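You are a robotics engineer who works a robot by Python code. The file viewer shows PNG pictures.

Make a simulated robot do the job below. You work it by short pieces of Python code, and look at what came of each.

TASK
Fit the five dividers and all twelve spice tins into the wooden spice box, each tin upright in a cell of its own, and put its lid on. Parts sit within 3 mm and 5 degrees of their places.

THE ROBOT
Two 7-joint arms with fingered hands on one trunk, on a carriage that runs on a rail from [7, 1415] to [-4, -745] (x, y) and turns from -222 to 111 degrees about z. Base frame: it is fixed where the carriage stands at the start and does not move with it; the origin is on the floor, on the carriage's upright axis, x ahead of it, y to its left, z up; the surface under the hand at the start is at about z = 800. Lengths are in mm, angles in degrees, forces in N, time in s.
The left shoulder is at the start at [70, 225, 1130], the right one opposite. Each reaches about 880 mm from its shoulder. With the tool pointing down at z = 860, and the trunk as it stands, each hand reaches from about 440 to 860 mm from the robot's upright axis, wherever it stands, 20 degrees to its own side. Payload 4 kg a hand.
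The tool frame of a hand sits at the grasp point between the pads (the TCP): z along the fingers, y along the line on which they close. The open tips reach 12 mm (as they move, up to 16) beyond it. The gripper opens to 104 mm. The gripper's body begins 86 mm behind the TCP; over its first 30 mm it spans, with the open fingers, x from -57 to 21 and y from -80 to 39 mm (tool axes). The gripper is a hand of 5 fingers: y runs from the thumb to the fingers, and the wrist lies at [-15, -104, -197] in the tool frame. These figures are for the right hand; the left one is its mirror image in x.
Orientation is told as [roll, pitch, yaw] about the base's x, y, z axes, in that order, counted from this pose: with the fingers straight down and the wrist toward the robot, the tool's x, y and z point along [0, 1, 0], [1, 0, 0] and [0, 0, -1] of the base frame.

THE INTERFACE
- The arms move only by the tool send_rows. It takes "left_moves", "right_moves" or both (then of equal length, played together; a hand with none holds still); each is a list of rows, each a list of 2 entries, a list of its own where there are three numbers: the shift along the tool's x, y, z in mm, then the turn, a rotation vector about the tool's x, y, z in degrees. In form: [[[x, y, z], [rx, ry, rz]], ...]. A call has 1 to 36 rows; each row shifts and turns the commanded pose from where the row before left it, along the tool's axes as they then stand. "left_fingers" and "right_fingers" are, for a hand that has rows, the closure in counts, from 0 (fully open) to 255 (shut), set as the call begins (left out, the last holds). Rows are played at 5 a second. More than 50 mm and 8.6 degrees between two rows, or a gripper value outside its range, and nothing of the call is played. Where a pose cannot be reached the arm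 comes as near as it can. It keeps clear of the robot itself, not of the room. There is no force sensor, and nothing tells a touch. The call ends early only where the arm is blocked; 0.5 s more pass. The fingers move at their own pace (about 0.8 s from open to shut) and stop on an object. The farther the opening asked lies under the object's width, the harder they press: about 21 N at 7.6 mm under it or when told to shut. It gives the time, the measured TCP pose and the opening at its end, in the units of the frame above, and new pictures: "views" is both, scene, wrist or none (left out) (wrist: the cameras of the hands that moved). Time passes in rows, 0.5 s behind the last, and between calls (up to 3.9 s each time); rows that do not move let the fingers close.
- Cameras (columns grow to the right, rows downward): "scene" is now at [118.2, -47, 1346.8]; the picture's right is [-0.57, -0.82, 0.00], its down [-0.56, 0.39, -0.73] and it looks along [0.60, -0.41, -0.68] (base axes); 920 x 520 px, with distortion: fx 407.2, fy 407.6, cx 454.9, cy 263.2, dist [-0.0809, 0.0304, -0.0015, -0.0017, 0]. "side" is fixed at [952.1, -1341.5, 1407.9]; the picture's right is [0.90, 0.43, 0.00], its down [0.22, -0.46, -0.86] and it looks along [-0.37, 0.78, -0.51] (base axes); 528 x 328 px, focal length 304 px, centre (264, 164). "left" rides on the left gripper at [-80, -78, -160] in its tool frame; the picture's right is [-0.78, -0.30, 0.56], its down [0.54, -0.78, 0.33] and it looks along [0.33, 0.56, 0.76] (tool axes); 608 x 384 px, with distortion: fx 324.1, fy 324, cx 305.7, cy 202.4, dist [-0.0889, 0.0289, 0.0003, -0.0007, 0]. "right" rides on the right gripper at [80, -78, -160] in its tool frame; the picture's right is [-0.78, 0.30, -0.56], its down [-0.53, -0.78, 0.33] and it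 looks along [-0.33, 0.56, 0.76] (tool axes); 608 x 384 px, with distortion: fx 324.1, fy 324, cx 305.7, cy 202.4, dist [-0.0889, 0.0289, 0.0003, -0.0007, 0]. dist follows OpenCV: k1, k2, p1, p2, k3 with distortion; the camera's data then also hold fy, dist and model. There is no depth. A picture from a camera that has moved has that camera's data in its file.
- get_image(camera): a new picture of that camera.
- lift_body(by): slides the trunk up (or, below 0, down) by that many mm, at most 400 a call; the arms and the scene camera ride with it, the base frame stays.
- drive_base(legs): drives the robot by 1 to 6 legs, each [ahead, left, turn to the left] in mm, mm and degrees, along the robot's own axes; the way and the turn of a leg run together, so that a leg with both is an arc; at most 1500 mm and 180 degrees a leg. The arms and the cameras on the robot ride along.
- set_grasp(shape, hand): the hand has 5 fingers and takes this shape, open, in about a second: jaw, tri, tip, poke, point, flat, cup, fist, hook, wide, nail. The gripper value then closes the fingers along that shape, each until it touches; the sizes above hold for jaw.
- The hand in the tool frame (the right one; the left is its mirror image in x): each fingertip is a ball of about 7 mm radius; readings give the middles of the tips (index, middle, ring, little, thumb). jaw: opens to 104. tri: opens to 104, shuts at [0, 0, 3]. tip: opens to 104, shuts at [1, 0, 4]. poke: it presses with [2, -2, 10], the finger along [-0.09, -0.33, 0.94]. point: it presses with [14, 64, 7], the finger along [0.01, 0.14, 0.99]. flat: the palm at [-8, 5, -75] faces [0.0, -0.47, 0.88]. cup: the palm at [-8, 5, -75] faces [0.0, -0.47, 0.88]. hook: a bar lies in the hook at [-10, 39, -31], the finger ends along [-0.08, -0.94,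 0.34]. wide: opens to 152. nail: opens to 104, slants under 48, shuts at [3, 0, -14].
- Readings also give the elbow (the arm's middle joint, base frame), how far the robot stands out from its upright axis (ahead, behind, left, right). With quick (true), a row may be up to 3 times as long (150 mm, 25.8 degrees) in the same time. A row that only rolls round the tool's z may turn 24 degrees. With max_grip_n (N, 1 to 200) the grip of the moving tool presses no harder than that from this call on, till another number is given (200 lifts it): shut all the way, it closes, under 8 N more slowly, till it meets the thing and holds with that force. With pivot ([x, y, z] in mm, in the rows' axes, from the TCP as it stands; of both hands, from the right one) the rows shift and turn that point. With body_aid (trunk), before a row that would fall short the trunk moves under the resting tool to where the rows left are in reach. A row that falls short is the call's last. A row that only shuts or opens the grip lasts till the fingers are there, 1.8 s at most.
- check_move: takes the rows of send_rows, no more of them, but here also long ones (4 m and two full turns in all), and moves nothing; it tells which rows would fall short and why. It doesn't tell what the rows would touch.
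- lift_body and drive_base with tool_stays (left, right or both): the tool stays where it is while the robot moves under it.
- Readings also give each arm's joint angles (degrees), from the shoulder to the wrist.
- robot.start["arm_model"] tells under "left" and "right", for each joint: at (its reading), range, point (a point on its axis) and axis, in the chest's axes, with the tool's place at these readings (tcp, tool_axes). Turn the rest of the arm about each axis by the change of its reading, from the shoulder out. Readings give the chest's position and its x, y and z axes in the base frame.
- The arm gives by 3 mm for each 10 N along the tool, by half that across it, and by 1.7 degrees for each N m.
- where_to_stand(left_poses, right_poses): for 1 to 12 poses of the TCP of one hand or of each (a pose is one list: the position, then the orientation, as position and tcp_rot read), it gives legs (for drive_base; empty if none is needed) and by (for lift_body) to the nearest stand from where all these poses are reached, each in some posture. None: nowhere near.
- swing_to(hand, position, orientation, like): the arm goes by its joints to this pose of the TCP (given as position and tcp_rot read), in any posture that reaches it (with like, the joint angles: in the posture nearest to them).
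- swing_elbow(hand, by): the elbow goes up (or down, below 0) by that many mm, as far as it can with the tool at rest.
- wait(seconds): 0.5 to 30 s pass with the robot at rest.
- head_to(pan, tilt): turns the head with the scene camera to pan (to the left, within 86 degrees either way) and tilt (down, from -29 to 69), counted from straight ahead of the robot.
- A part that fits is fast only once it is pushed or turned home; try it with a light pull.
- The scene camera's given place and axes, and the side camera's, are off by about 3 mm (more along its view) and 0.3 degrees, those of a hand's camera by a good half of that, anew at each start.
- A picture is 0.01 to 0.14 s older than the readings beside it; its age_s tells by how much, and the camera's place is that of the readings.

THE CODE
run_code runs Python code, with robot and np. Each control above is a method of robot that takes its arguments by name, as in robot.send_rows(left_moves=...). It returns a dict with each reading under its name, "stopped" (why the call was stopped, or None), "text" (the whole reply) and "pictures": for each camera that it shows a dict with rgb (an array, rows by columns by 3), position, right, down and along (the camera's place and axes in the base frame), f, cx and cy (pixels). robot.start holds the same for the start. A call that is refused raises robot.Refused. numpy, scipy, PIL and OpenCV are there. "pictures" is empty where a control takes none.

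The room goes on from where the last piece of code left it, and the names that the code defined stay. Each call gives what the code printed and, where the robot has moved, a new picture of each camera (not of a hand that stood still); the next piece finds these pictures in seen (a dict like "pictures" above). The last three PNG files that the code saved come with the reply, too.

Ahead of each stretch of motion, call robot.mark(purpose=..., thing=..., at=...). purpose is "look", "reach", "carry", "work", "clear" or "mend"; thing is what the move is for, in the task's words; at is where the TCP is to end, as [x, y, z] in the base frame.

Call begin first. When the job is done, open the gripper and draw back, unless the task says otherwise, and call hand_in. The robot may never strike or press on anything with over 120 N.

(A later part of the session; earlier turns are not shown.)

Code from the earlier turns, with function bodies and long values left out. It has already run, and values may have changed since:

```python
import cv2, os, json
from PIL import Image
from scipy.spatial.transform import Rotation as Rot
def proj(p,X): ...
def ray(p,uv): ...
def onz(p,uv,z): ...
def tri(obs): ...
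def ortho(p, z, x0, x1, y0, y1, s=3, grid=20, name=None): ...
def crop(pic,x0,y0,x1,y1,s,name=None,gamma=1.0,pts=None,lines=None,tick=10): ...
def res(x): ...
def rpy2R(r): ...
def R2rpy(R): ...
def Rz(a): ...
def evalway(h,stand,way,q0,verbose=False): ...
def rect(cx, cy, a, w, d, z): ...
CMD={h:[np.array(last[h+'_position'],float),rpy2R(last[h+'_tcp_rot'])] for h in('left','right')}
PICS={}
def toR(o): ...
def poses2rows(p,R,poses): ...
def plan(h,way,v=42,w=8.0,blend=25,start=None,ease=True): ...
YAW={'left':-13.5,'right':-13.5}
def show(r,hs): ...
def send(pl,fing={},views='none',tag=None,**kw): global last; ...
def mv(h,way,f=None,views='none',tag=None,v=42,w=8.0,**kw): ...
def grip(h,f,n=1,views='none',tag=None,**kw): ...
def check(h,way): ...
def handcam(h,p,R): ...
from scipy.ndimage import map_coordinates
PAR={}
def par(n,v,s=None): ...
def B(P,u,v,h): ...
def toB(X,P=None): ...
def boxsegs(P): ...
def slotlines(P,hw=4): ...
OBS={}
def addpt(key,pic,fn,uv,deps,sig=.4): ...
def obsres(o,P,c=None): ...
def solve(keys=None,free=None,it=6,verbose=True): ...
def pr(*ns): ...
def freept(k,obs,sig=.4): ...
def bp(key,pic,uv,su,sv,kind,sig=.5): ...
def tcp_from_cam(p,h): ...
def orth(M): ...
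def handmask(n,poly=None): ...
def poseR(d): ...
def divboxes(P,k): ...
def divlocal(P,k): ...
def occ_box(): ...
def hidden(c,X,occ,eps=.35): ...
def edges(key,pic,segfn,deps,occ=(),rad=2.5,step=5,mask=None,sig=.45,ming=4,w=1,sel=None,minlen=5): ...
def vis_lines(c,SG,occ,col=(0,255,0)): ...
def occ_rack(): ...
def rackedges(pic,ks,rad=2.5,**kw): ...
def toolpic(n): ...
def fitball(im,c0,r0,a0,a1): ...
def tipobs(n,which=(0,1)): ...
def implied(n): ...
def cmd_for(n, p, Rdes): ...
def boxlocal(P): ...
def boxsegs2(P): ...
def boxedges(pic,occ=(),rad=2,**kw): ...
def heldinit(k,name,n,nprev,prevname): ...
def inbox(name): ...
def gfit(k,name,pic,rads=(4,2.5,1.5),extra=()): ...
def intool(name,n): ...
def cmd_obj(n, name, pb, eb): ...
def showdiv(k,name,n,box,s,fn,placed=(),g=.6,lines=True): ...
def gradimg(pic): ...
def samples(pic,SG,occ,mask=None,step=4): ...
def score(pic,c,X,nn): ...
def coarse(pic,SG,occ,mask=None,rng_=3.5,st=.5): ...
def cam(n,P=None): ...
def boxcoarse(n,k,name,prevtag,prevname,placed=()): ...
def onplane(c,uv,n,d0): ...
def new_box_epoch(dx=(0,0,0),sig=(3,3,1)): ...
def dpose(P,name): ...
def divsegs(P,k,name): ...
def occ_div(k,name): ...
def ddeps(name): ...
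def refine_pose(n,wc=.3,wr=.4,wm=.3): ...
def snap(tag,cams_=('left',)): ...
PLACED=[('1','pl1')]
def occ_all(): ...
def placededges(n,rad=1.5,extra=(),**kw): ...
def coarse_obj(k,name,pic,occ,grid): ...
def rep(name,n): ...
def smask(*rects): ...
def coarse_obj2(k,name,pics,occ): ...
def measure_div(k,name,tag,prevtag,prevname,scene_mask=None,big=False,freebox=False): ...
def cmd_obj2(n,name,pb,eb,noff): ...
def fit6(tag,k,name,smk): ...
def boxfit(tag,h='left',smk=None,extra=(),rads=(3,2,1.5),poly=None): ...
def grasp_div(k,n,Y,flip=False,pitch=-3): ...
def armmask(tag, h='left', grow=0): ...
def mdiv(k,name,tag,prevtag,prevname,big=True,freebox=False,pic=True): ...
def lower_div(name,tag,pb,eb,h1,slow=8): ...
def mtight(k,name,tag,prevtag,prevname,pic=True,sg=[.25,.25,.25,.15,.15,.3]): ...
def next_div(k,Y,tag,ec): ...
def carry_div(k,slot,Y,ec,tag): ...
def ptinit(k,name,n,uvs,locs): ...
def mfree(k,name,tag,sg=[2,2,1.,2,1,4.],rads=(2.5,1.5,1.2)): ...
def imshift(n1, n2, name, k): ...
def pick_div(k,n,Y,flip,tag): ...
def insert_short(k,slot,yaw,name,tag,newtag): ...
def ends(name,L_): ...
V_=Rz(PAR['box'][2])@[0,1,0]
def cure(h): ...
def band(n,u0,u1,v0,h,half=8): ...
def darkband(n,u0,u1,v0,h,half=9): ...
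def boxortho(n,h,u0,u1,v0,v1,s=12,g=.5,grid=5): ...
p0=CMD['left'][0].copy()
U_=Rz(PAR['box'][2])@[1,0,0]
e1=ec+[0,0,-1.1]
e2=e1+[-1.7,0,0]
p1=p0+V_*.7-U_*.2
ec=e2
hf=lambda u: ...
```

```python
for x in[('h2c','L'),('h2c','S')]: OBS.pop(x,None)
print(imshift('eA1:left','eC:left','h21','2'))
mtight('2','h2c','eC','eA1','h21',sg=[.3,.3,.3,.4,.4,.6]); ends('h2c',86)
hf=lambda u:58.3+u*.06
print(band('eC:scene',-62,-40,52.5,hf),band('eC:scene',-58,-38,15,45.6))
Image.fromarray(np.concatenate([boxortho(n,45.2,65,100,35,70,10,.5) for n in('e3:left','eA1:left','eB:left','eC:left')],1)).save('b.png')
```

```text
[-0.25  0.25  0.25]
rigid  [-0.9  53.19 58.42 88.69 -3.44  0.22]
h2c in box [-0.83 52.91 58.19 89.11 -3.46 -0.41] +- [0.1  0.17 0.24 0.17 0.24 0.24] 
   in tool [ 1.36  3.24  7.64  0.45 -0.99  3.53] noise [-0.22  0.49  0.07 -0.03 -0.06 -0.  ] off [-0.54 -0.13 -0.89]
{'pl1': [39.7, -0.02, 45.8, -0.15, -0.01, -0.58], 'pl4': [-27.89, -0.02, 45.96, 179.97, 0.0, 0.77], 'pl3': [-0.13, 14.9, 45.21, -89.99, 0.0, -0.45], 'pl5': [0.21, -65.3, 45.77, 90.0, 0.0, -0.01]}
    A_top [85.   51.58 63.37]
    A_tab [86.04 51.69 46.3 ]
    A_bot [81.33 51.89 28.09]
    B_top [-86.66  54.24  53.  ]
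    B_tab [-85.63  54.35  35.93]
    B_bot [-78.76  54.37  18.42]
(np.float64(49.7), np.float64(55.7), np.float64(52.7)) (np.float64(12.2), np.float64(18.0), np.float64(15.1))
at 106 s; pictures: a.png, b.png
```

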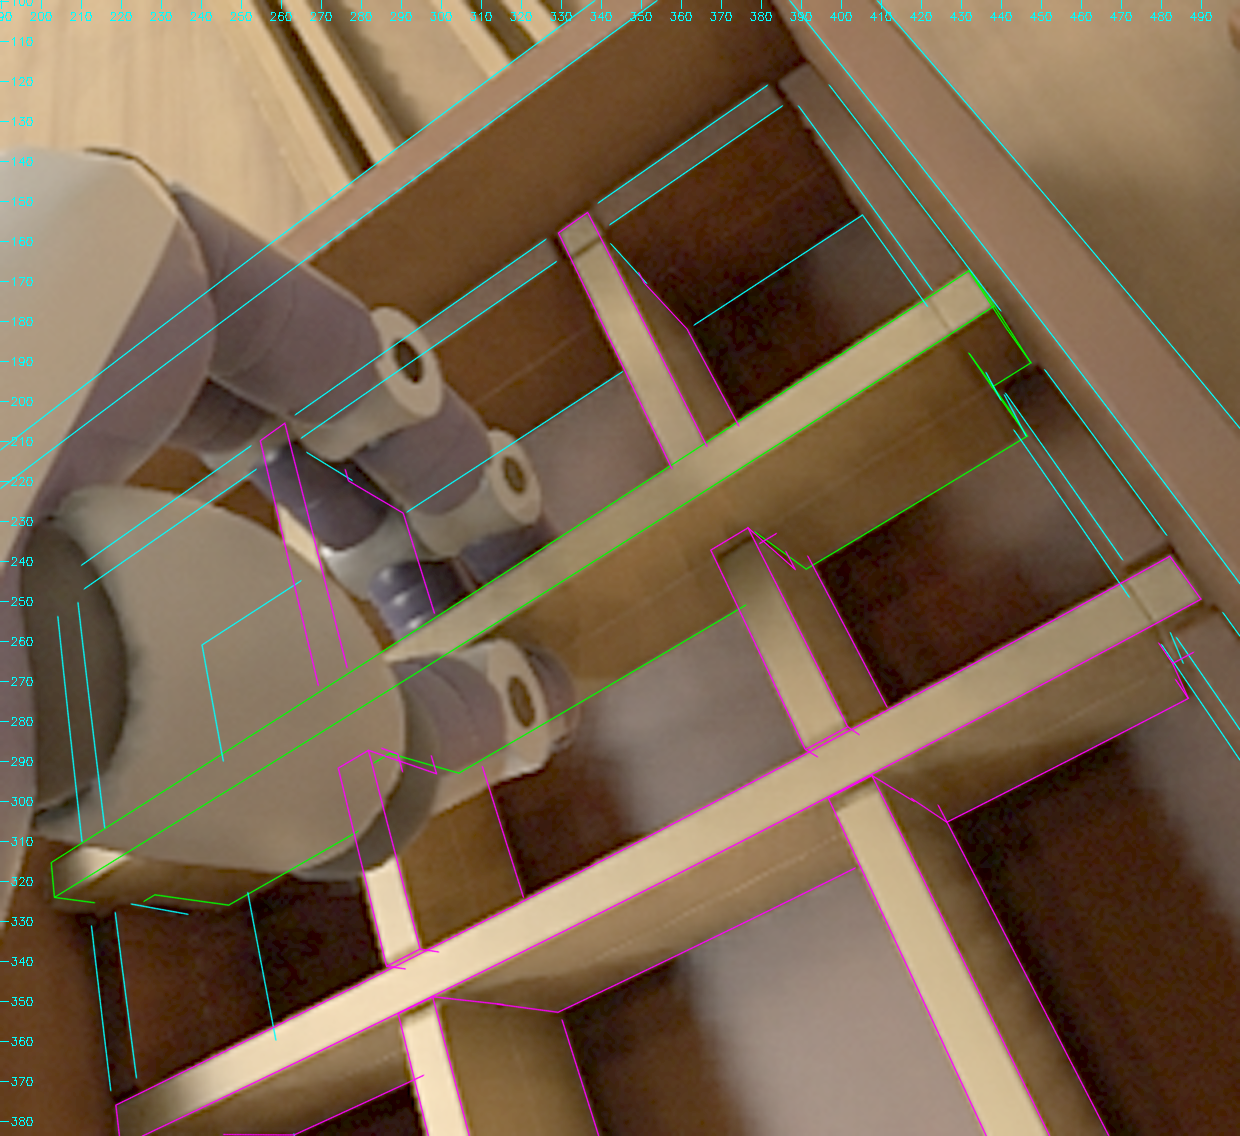

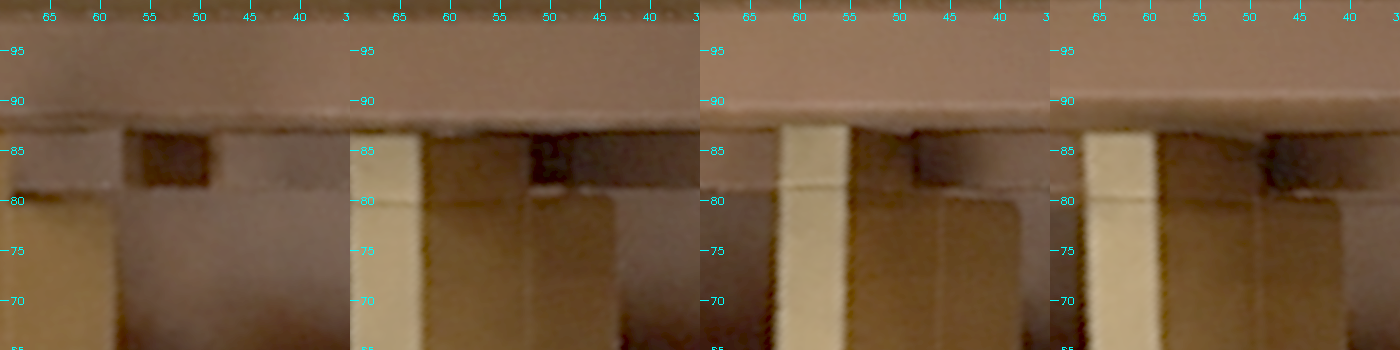

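```python
p0=CMD['left'][0].copy(); ec=cure('left')
e1=ec+[0,0,.45]; e2=e1+[3.4,0,0]; p1=p0+V_*.5+U_*.3
mv('left',[(p1,e1,.6),(p1+[0,0,-1.5],e2)],w=1.0); ec=e2
snap('eD',('left','scene')); mtight('2','h2d','eD','eC','h2c',sg=[.3,.3,.3,.4,.5,.6]); ends('h2d',86)
print(imshift('eC:left','eD:left','h2c','2'))
Image.fromarray(np.concatenate([np.concatenate([crop(cam(n),350,150,480,260,5,None,.5),crop(cam(n),190,280,320,390-6,5,None,.4)],0) for n in('eC:left','eD:left')],1)).save('b.png')
```

```text
left pos [ 557.2 -420.   849.7] rot [0.9, -4.4, 97.1] err [ 0.55  0.72 -1.37] [ 0.25  0.27 -0.21] open 0.1 
   q [91.7, 19.2, -119.6, 80.8, -89.1, 102.5, -9.3] tips [[-8.5, 8.0, 4.8], [8.5, 8.1, 5.1], [-0.1, -7.8, 4.0]]
t 107.6 chest [-0.9, -495.4, 1190.2] stopped None
rigid  [ 0.52 52.99 56.68 89.8  -0.11 -0.79]
h2d in box [ 0.44 52.66 56.54 90.   -0.23 -0.62] +- [0.12 0.16 0.24 0.14 0.24 0.23] 
   in tool [ 1.01  3.31  7.53  0.65 -1.11  3.7 ] noise [-0.23  1.11 -0.49 -0.04  0.05 -0.01] off [ 0.11 -0.37 -1.1 ]
{'pl1': [39.82, 0.02, 45.8, -0.1, -0.01, -0.5], 'pl4': [-27.87, 0.03, 45.98, 179.98, -0.01, 0.64], 'pl3': [-0.18, 14.9, 45.19, -90.0, -0.03, -0.42], 'pl5': [0.21, -65.33, 45.77, 90.0, -0.0, 0.04]}
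    A_top [86.44 52.66 56.89]
    A_tab [86.51 52.84 39.79]
    A_bot [80.79 53.04 21.87]
    B_top [-85.56  52.65  56.18]
    B_tab [-85.49  52.84  39.08]
    B_bot [-79.61  53.04  21.21]
[0.   0.25 0.25]
at 108 s; pictures: scene, left, side, a.png, b.png
```

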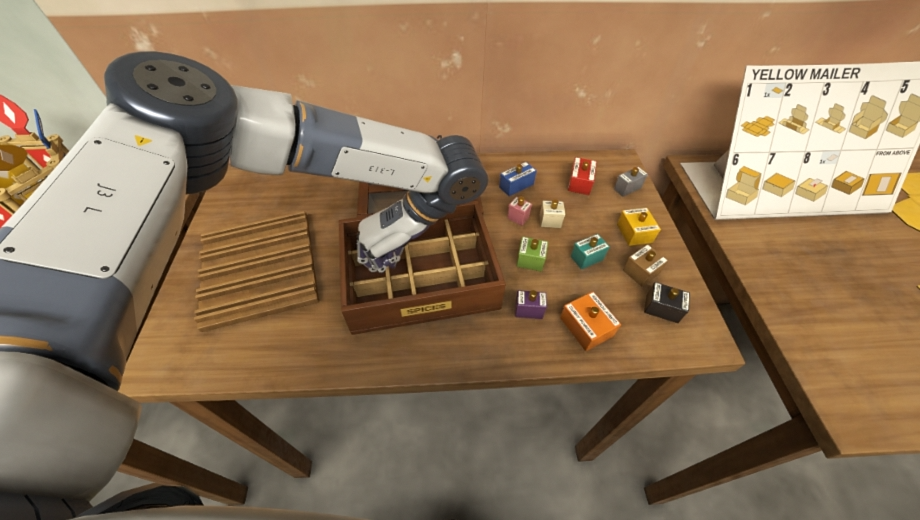

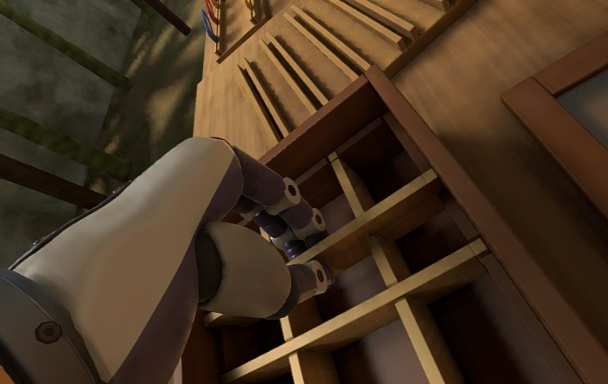

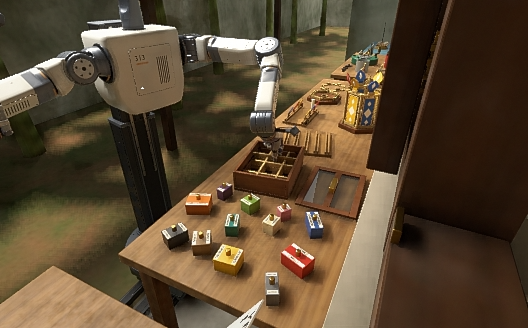

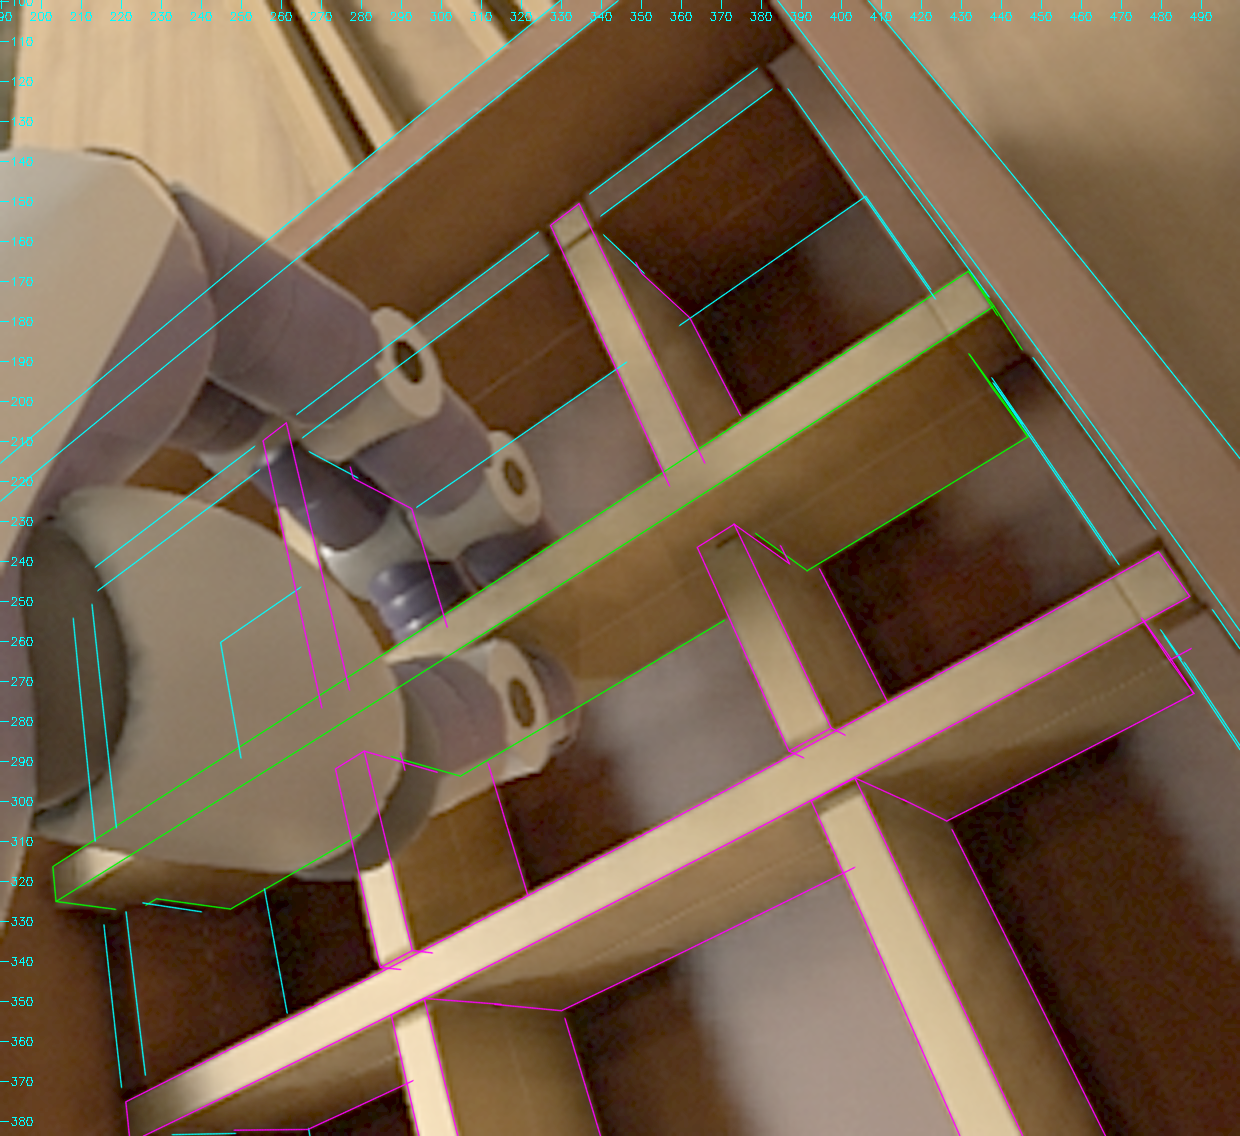

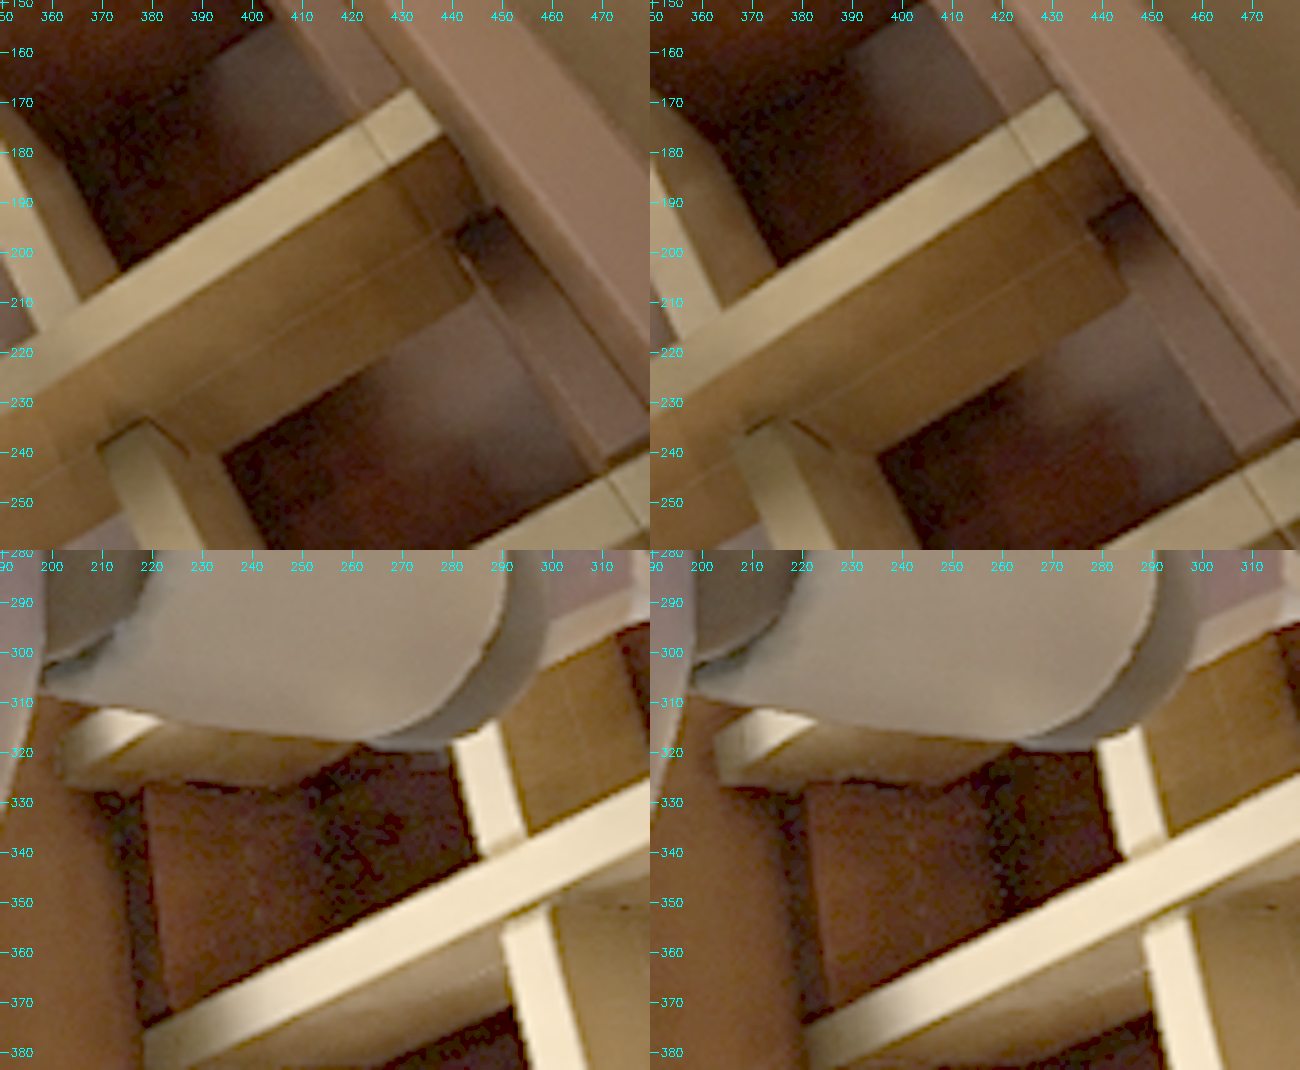

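```python
import inspect
print(CMD['left'][0], cure('left'))
p=CMD['left'][0]+np.array([0,0,-12.3])
robot.mark(purpose='carry',thing='last short divider',at=[float(x) for x in p])
r=mv('left',[(p,cure('left'),6)])
snap('eE',['scene','left'])
```

```text
[ 556.65 -420.72  851.07] [ 0.66 -4.11 97.33]
left pos [ 557.7 -421.2  839. ] rot [0.7, -4.3, 97.1] err [ 1.05 -0.48  0.23] [ 0.18  0.06 -0.22] open 0.1 
   q [90.5, 18.7, -120.0, 80.0, -89.8, 101.7, -9.0] tips [[-8.5, 8.0, 4.8], [8.5, 8.1, 5.1], [-0.1, -7.8, 4.0]]
t 108.7 chest [-1.2, -495.3, 1190.2] stopped None
at 109 s; pictures: scene, left, side
```

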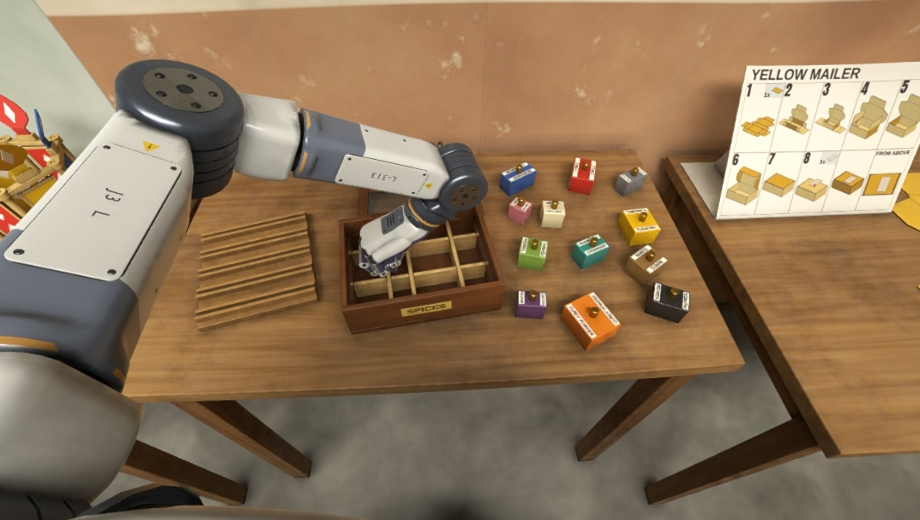

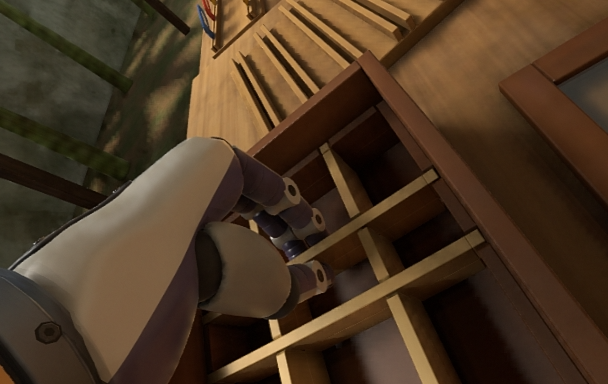

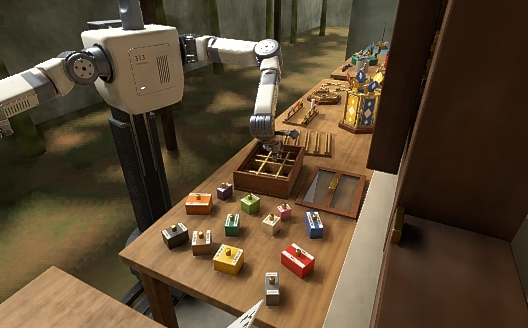

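```python
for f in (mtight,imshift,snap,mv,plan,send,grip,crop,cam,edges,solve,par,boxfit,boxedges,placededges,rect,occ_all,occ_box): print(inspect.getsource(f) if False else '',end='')
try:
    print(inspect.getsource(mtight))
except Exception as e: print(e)
mtight('2','h2e','eE','eD','h2d')
crop(PICS['eE:left'],240,80,560,384,3,'c1.png',gamma=0.6)
```

```text
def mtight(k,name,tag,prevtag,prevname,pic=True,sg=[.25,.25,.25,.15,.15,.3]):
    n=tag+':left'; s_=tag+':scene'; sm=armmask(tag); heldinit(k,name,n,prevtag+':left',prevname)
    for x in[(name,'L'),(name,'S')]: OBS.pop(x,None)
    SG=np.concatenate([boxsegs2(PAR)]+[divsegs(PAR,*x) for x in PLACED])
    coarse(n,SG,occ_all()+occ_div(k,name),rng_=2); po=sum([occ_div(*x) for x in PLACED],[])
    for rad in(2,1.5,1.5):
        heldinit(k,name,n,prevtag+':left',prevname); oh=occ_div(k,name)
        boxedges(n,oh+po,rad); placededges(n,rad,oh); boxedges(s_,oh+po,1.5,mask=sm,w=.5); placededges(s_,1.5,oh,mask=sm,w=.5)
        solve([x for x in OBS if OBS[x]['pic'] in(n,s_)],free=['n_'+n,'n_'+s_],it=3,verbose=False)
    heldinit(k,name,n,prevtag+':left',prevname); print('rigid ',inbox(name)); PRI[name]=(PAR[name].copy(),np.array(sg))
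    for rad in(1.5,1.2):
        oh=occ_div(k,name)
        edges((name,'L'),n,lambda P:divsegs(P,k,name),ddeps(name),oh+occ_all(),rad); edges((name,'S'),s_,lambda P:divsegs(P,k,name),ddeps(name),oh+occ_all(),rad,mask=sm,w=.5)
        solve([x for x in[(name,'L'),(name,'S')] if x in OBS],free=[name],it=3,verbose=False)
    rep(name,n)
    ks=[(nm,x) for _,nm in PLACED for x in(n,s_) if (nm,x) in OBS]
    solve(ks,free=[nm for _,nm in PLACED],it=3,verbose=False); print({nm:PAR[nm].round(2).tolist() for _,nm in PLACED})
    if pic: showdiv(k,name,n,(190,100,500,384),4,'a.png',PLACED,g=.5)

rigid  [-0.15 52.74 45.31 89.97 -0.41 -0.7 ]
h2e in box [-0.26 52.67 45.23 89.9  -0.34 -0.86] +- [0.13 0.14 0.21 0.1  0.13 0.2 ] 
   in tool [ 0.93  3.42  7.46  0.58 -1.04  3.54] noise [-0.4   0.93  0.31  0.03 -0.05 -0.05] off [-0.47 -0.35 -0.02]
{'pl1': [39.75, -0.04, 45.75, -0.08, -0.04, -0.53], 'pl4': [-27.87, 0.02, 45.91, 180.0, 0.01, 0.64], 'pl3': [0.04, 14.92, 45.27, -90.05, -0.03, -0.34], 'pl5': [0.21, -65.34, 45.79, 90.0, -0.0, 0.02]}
at 109 s; pictures: a.png, c1.png
```

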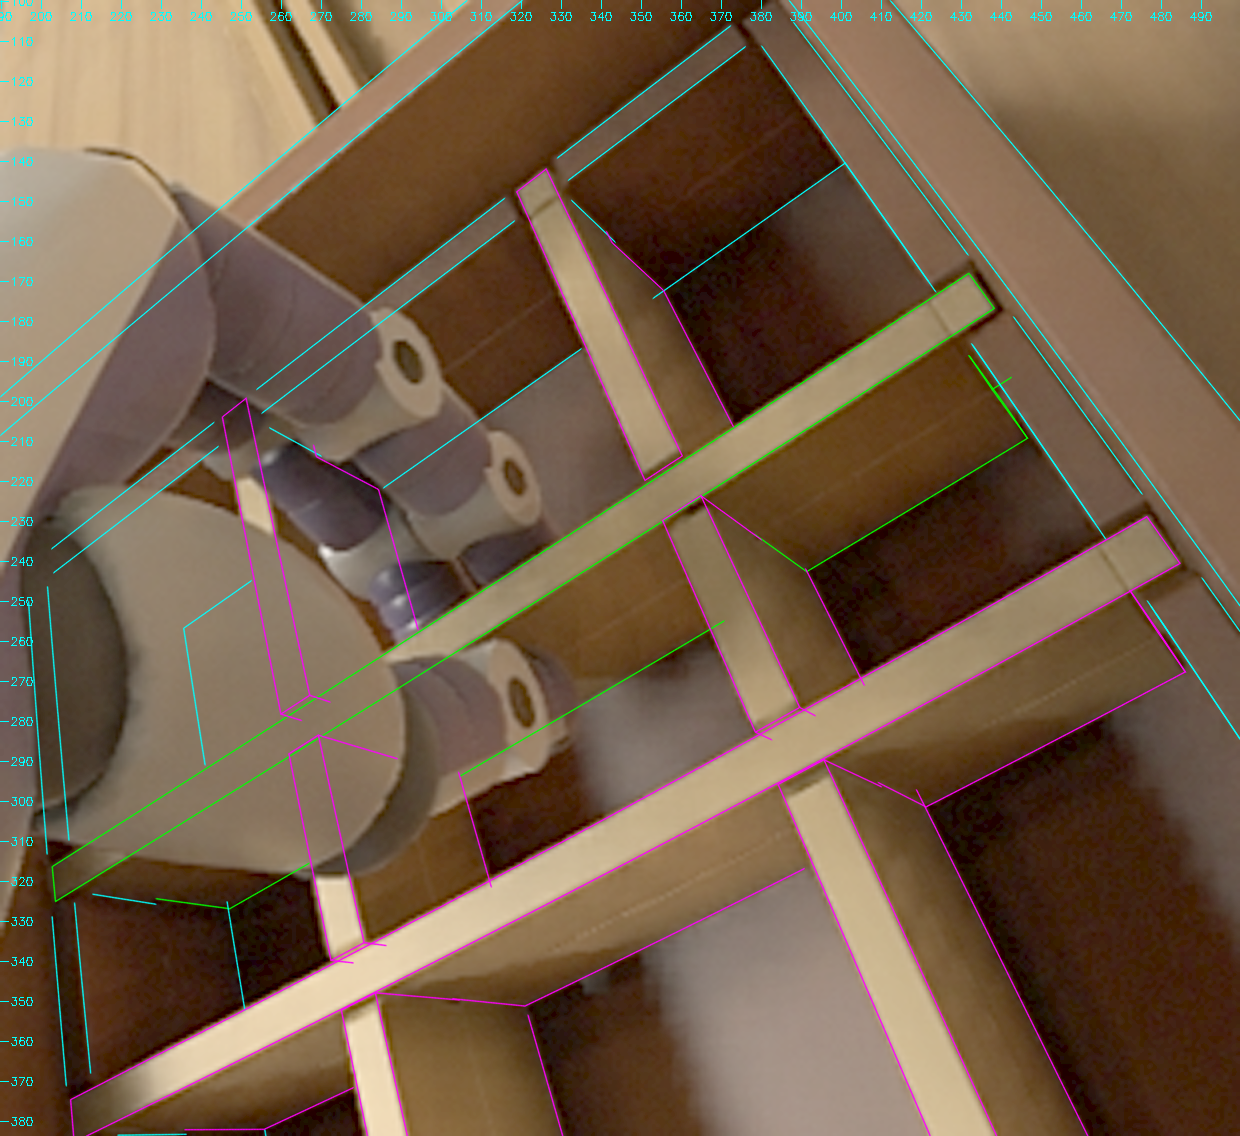

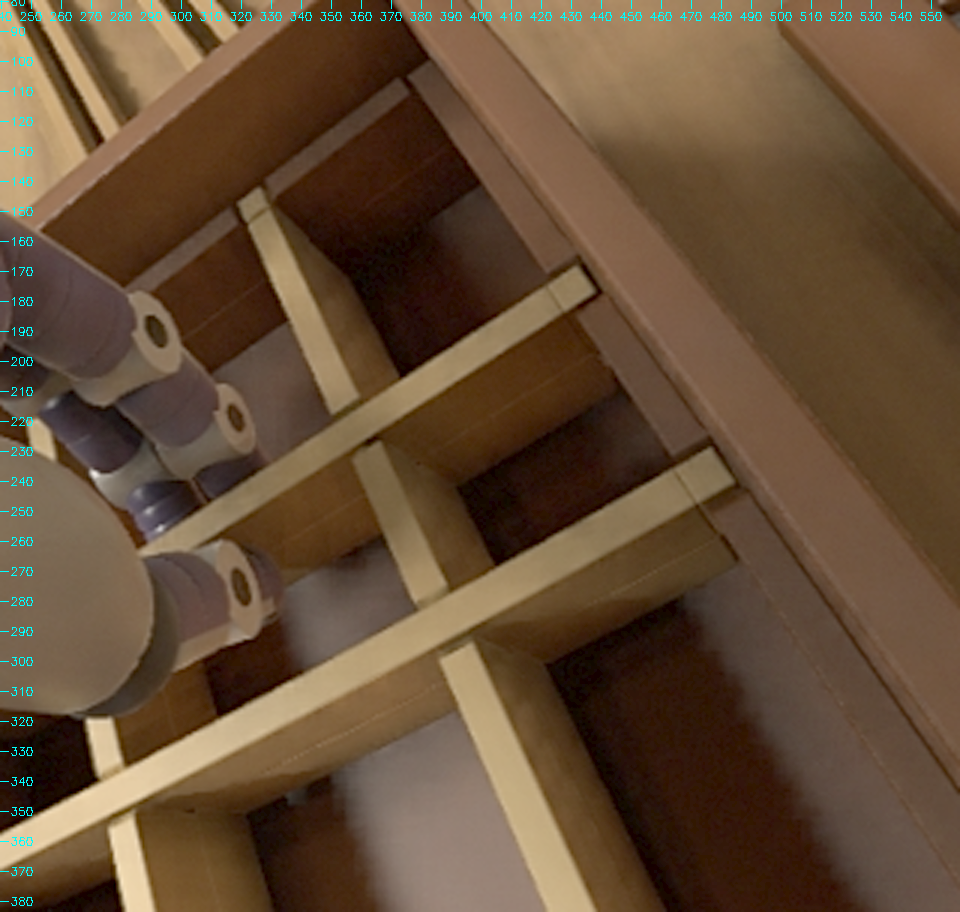

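```python
par('pl2',[-0.2,52.7,45.4,90,0,0],[.5,.5,.7,.1,.1,.5]); PLACED.append(('2','pl2'))
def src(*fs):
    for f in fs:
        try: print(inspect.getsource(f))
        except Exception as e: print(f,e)
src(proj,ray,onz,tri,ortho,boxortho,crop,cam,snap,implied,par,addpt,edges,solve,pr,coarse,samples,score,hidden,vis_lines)
```

```text
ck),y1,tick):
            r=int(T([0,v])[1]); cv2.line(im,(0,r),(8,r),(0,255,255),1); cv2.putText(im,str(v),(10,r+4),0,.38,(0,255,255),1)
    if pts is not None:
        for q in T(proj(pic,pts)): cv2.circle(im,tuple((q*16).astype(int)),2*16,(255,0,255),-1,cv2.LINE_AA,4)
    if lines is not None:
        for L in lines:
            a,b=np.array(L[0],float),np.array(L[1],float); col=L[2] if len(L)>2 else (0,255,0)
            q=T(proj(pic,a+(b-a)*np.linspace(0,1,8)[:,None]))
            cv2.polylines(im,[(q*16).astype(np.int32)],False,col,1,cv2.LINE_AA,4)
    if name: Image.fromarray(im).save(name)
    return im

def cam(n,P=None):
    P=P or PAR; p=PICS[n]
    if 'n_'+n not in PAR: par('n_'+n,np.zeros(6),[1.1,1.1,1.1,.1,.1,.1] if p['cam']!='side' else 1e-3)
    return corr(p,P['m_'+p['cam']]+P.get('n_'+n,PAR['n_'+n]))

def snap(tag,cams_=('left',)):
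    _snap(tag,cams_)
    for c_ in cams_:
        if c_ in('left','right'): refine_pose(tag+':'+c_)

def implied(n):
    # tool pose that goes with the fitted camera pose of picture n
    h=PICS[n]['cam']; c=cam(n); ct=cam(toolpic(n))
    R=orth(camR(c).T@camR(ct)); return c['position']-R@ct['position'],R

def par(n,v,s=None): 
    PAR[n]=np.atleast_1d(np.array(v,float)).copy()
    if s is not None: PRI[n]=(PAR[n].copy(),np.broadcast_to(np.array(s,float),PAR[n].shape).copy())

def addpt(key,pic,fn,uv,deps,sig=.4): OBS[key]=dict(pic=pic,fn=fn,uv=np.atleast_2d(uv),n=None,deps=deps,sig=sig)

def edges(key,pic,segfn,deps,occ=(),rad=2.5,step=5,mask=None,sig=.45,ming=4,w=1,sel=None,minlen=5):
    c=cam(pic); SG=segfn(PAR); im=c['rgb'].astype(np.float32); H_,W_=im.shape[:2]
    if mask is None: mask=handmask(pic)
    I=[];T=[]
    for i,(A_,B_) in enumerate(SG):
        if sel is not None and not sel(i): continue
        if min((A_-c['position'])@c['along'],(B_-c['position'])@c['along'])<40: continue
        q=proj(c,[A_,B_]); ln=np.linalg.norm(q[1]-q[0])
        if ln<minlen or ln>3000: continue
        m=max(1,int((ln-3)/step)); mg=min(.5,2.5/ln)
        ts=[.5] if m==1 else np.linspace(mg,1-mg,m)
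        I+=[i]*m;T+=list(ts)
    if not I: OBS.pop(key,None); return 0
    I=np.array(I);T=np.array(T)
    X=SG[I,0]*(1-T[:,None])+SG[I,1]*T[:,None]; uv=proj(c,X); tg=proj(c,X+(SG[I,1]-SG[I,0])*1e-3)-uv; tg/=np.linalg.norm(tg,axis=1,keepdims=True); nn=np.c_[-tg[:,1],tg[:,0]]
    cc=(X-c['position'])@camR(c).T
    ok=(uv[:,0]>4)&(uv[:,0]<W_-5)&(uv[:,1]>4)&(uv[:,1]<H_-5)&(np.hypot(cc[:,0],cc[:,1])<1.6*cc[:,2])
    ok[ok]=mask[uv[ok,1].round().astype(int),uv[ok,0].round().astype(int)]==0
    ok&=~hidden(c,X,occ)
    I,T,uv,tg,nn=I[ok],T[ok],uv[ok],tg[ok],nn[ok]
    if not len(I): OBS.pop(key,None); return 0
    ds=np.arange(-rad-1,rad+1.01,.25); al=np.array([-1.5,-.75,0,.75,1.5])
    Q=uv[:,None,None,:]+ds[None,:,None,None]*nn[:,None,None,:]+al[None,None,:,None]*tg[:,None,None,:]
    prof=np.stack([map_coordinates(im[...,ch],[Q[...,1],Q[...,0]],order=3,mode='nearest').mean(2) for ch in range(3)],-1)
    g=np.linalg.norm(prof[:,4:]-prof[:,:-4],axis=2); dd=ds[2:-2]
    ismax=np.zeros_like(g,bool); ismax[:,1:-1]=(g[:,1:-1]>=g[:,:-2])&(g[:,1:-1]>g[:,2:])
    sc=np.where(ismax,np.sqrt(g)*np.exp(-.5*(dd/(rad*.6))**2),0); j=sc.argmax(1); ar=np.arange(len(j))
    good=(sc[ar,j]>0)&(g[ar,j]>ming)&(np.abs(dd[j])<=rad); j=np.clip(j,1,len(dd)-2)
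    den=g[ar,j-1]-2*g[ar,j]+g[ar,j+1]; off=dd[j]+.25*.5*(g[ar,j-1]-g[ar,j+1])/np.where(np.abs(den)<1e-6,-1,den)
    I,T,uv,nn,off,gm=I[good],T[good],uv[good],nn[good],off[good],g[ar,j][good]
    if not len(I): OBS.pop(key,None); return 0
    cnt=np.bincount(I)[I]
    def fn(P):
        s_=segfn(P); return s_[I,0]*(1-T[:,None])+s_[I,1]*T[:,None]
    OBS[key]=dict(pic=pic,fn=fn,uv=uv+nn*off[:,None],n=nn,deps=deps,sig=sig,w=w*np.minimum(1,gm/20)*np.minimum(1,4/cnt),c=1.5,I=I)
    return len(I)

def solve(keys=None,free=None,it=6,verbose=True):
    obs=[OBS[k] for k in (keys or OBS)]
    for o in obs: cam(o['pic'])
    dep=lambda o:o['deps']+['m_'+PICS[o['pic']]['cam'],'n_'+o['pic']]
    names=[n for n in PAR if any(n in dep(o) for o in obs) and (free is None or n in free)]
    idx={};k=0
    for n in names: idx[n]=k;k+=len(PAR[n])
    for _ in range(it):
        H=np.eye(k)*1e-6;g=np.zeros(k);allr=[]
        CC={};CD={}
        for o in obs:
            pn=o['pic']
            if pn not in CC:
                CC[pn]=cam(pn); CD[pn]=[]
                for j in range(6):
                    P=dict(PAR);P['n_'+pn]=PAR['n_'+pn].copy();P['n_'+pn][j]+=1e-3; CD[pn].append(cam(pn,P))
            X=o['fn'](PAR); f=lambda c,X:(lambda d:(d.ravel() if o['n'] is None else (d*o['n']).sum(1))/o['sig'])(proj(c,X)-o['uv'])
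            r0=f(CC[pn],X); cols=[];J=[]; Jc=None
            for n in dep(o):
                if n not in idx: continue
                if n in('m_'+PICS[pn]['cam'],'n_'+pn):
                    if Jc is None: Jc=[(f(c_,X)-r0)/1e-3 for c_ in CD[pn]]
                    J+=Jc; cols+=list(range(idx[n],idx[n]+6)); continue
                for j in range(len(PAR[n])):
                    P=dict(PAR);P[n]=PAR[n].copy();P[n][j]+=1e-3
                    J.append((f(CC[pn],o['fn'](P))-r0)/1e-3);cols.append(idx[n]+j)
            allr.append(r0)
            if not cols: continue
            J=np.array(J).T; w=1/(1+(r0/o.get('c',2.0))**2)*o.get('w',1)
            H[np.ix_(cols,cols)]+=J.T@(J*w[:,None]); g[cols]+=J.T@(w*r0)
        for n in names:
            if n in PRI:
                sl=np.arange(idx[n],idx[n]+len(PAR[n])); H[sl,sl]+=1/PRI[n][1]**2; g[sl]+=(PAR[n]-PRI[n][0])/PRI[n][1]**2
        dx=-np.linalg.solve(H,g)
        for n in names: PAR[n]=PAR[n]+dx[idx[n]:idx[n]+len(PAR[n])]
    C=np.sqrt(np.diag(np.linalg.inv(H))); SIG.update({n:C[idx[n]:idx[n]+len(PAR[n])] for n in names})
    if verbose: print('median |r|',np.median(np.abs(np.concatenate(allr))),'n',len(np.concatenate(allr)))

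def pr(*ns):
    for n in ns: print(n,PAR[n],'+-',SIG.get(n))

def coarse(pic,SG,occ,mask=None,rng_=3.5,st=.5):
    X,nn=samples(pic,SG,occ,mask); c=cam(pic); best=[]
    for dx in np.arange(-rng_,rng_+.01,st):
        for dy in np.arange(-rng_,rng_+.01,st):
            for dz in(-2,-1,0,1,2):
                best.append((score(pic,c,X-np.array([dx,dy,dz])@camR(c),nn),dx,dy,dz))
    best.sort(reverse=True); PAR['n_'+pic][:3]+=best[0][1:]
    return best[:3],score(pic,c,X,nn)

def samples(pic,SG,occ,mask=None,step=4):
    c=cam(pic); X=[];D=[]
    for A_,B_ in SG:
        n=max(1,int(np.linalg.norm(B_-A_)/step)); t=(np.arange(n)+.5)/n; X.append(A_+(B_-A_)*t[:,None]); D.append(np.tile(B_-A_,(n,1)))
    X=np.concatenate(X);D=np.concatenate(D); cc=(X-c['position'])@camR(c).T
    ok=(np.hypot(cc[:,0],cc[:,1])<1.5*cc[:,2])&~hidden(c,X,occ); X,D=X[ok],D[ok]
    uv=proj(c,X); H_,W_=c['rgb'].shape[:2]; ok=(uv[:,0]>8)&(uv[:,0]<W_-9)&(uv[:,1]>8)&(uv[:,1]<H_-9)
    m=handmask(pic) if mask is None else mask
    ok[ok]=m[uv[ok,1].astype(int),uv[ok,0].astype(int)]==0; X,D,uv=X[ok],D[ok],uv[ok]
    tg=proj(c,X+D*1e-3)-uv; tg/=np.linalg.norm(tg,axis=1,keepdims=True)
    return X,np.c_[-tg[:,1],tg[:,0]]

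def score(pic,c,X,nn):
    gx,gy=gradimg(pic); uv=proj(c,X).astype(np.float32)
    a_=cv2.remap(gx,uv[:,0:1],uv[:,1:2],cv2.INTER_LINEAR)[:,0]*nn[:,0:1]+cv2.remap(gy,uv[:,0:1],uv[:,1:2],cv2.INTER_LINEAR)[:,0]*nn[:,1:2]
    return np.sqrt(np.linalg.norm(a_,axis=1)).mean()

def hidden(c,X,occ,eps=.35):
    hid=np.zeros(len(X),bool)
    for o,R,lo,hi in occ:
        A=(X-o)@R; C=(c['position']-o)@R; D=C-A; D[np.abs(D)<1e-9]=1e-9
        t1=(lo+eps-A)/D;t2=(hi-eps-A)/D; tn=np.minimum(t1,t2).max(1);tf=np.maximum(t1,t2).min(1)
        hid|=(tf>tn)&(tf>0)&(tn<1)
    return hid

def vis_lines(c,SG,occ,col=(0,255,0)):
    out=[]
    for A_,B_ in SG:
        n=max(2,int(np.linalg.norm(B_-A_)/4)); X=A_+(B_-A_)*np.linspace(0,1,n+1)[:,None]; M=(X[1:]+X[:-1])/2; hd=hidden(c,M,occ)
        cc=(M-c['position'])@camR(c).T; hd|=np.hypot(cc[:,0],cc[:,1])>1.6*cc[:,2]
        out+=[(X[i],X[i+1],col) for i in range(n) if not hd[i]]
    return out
at 109 s; pictures: none, as the robot has not moved
```

```python
CELL={'blue':(62,-25),'red':(-56.2,-25),'orange':(5.8,-25),'pink':(62,33.9),'purple':(-56.2,33.9),'grey':(5.8,33.9),'teal':(62,84.1),'brown':(-56.2,84.1),'yellow':(5.8,84.1),'cream':(62,-90.1),'green':(-56.2,-90.1),'black':(5.8,-90.1)}
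def handballs(h,op=2.5):
    sx=1 if h=='right' else -1
    ch=[[(9,9+op,3.5,7),(9,16+op*.9,-9,8.5),(9,28+op*.6,-29,9.5),(9,22,-70,11)],[(-9,9+op,3.5,7),(-9,19+op*.9,-10,8.5),(-10,35+op*.6,-33,9.5),(-11,22,-75,11)],[(0,-12.75-op,3.5,7),(0,-24-op*.8,-17,9.5),(4,-40,-48,13)],[(-25,-4,-66,8),(-27,18,-53,9.5)],[(-37,-4,-70,8),(-43,14,-58,9.5)]]
    out=[]
    for c in ch:
        c=np.array(c,float)
        for i in range(len(c)-1): out+=[c[i]*(1-t)+c[i+1]*t for t in np.linspace(0,1,7)]
    out=np.array(out); out[:,0]*=sx; return out
def handR(psi,lx,ly):
    # lx: lean of the hand's top toward the fingers (+y tool), ly: lean of the top toward +x tool
    return rpy2R([0,0,psi])@Rot.from_rotvec(np.radians([lx,-ly,0])).as_matrix()
print(handR(0,10,0)@[0,0,-1],handR(0,0,10)@[0,0,-1])
def wallclear(h,uv,psib,lx,ly,hb=55,op=2.5):
    Bl=handballs(h,op); R=handR(psib,lx,ly); X=(Bl[:,:3]-[0,0,3.5])@R.T+[uv[0],uv[1],hb]
    du=86.9-np.abs(X[:,0]); dv=118-np.abs(X[:,1]); d=np.minimum(du,dv); dz=np.maximum(0,X[:,2]-73.5)
    return (np.where(d>0,np.hypot(d,dz),np.where(dz>0,dz,d))-Bl[:,3]).min()
def spread(lx,ly):
    R=handR(0,lx,ly); z=(np.array([[9,9,0],[-9,9,0],[0,-12.75,0]])@R.T)[:,2]; return z.max()-z.min()
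LE=[(lx,ly) for lx in(-10,-5,0,5,10) for ly in(-12,-6,0,6,12) if spread(lx,ly)<4.8]
print([(l,round(spread(*l),1)) for l in LE])
PS=np.arange(-180,180,15)
print('        ',' '.join('%4d'%p for p in PS))
for k,uv in CELL.items():
    print('%-7s0'%k,' '.join('%4.0f'%wallclear('right',uv,p,0,0) for p in PS))
    print('%-7sL'%'',' '.join('%4.0f'%max(wallclear('right',uv,p,*l) for l in LE) for p in PS))
```

```text
[0.17 0.   0.98] [0.   0.17 0.98]
[((-10, -6), np.float64(4.7)), ((-10, 0), np.float64(3.8)), ((-10, 6), np.float64(4.7)), ((-5, -12), np.float64(3.8)), ((-5, -6), np.float64(2.8)), ((-5, 0), np.float64(1.9)), ((-5, 6), np.float64(2.8)), ((-5, 12), np.float64(3.8)), ((0, -12), np.float64(3.7)), ((0, -6), np.float64(1.9)), ((0, 0), np.float64(0.0)), ((0, 6), np.float64(1.9)), ((0, 12), np.float64(3.7)), ((5, -12), np.float64(3.8)), ((5, -6), np.float64(2.8)), ((5, 0), np.float64(1.9)), ((5, 6), np.float64(2.8)), ((5, 12), np.float64(3.8)), ((10, -6), np.float64(4.7)), ((10, 0), np.float64(3.8)), ((10, 6), np.float64(4.7))]
         -180 -165 -150 -135 -120 -105  -90  -75  -60  -45  -30  -15    0   15   30   45   60   75   90  105  120  135  150  165
blue   0   -8   -8   -6   -3    2    8    7    2   -3   -6   -7   -7   -8   -9   -9   -7   -4    1    7    9    3   -3   -6   -8
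       L   -4   -3   -1    3    8   12    9    6    2   -1   -2   -2   -3   -4   -4   -2    1    6    9   12    8    3   -1   -3
red    0   -4   -5   -5   -3    1    6   13   15    8    3   -1   -4   -4   -4   -1    2    7   14   13    7    3   -1   -2   -2
       L    2    1    2    3    7   11   15   18   13    8    5    2    1    2    5    8   13   18   15   12    8    5    4    4
orange 0   39   40   42   47   53   53   50   49   50   46   43   42   39   37   38   42   47   47   48   50   52   50   45   41
       L   44   44   46   50   53   56   59   57   55   52   48   46   43   42   44   48   54   58   54   58   59   54   50   47
pink   0   -8   -8   -6   -3    2    8    7    2   -3   -6   -7   -7   -8   -9   -9   -7   -4    1    7    9    3   -3   -6   -8
       L   -4   -3   -1    3    8   12    9    6    2   -1   -2   -2   -3   -4   -4   -2    1    6    9   12    8    3   -1   -3
purple 0   -4   -5   -5   -3    1    6   13   15    8    3   -1   -4   -4   -4   -1    2    7   14   13    7    3   -1   -2   -2
       L    2    1    2    3    7   11   15   18   13    8    5    2    1    2    5    8   13   18   15   12    8    5    4    4
grey   0   39   40   42   47   48   44   42   42   45   46   43   42   39   37   38   42   46   45   41   40   41   45   45   41
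       L   44   44   46   50   55   53   51   52   53   51   48   46   43   42   44   48   52   51   50   50   51   52   50   47
teal   0   -8   -8   -6   -3    2   -0   -1   -1   -3   -6   -7   -7   -8   -9   -9   -7   -4    0   -1   -2   -2   -3   -6   -8
       L   -4   -3   -1    3    6    5    4    3    1   -1   -2   -2   -3   -4   -4   -2    1    5    5    4    4    1   -1   -3
brown  0   -4   -5   -5   -3    1   -0   -1   -1    1    3   -1   -4   -4   -4   -1    2    1    0   -1   -2   -2   -1   -2   -2
       L    2    1    2    3    4    5    4    5    8    8    5    2    1    2    5    5    6    7    5    4    3    3    4    4
yellow 0   16   18   11    6    2   -0   -1   -1    1    5   10   17   16   10    6    2    1    0   -1   -2   -2    0    4    9
       L   18   21   16   11    8    5    4    5    8   11   16   21   18   15   11    8    7    7    5    4    5    6   10   15
cream  0   -8   -8   -6   -3   -4   -4   -6   -6   -6   -6   -7   -7   -8   -9   -9   -7   -4   -6   -7   -6   -4   -3   -6   -8
       L   -4   -3   -1    0    0    1   -0   -1   -2   -2   -2   -2   -3   -4   -4   -3   -2   -0   -2   -0    2    3   -1   -3
green  0   -4   -5   -5   -3   -4   -4   -6   -6   -6   -5   -2   -4   -4   -4   -1    0   -4   -6   -7   -6   -4   -1   -2   -2
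       L    2    1    1    1    1    1   -0   -1   -1    0    1    2    1    2    5    5    2   -0   -2   -0    1    3    3    4
black  0   10    5    0   -3   -4   -4   -6   -6   -6   -5   -2    4   10   12    6    0   -4   -6   -7   -6   -4    0    5   11
       L   12    9    5    2    1    1   -0   -1   -1    1    4    9   12   15   11    6    2   -0   -2   -0    2    6   11   15
at 109 s; pictures: none, as the robot has not moved
```

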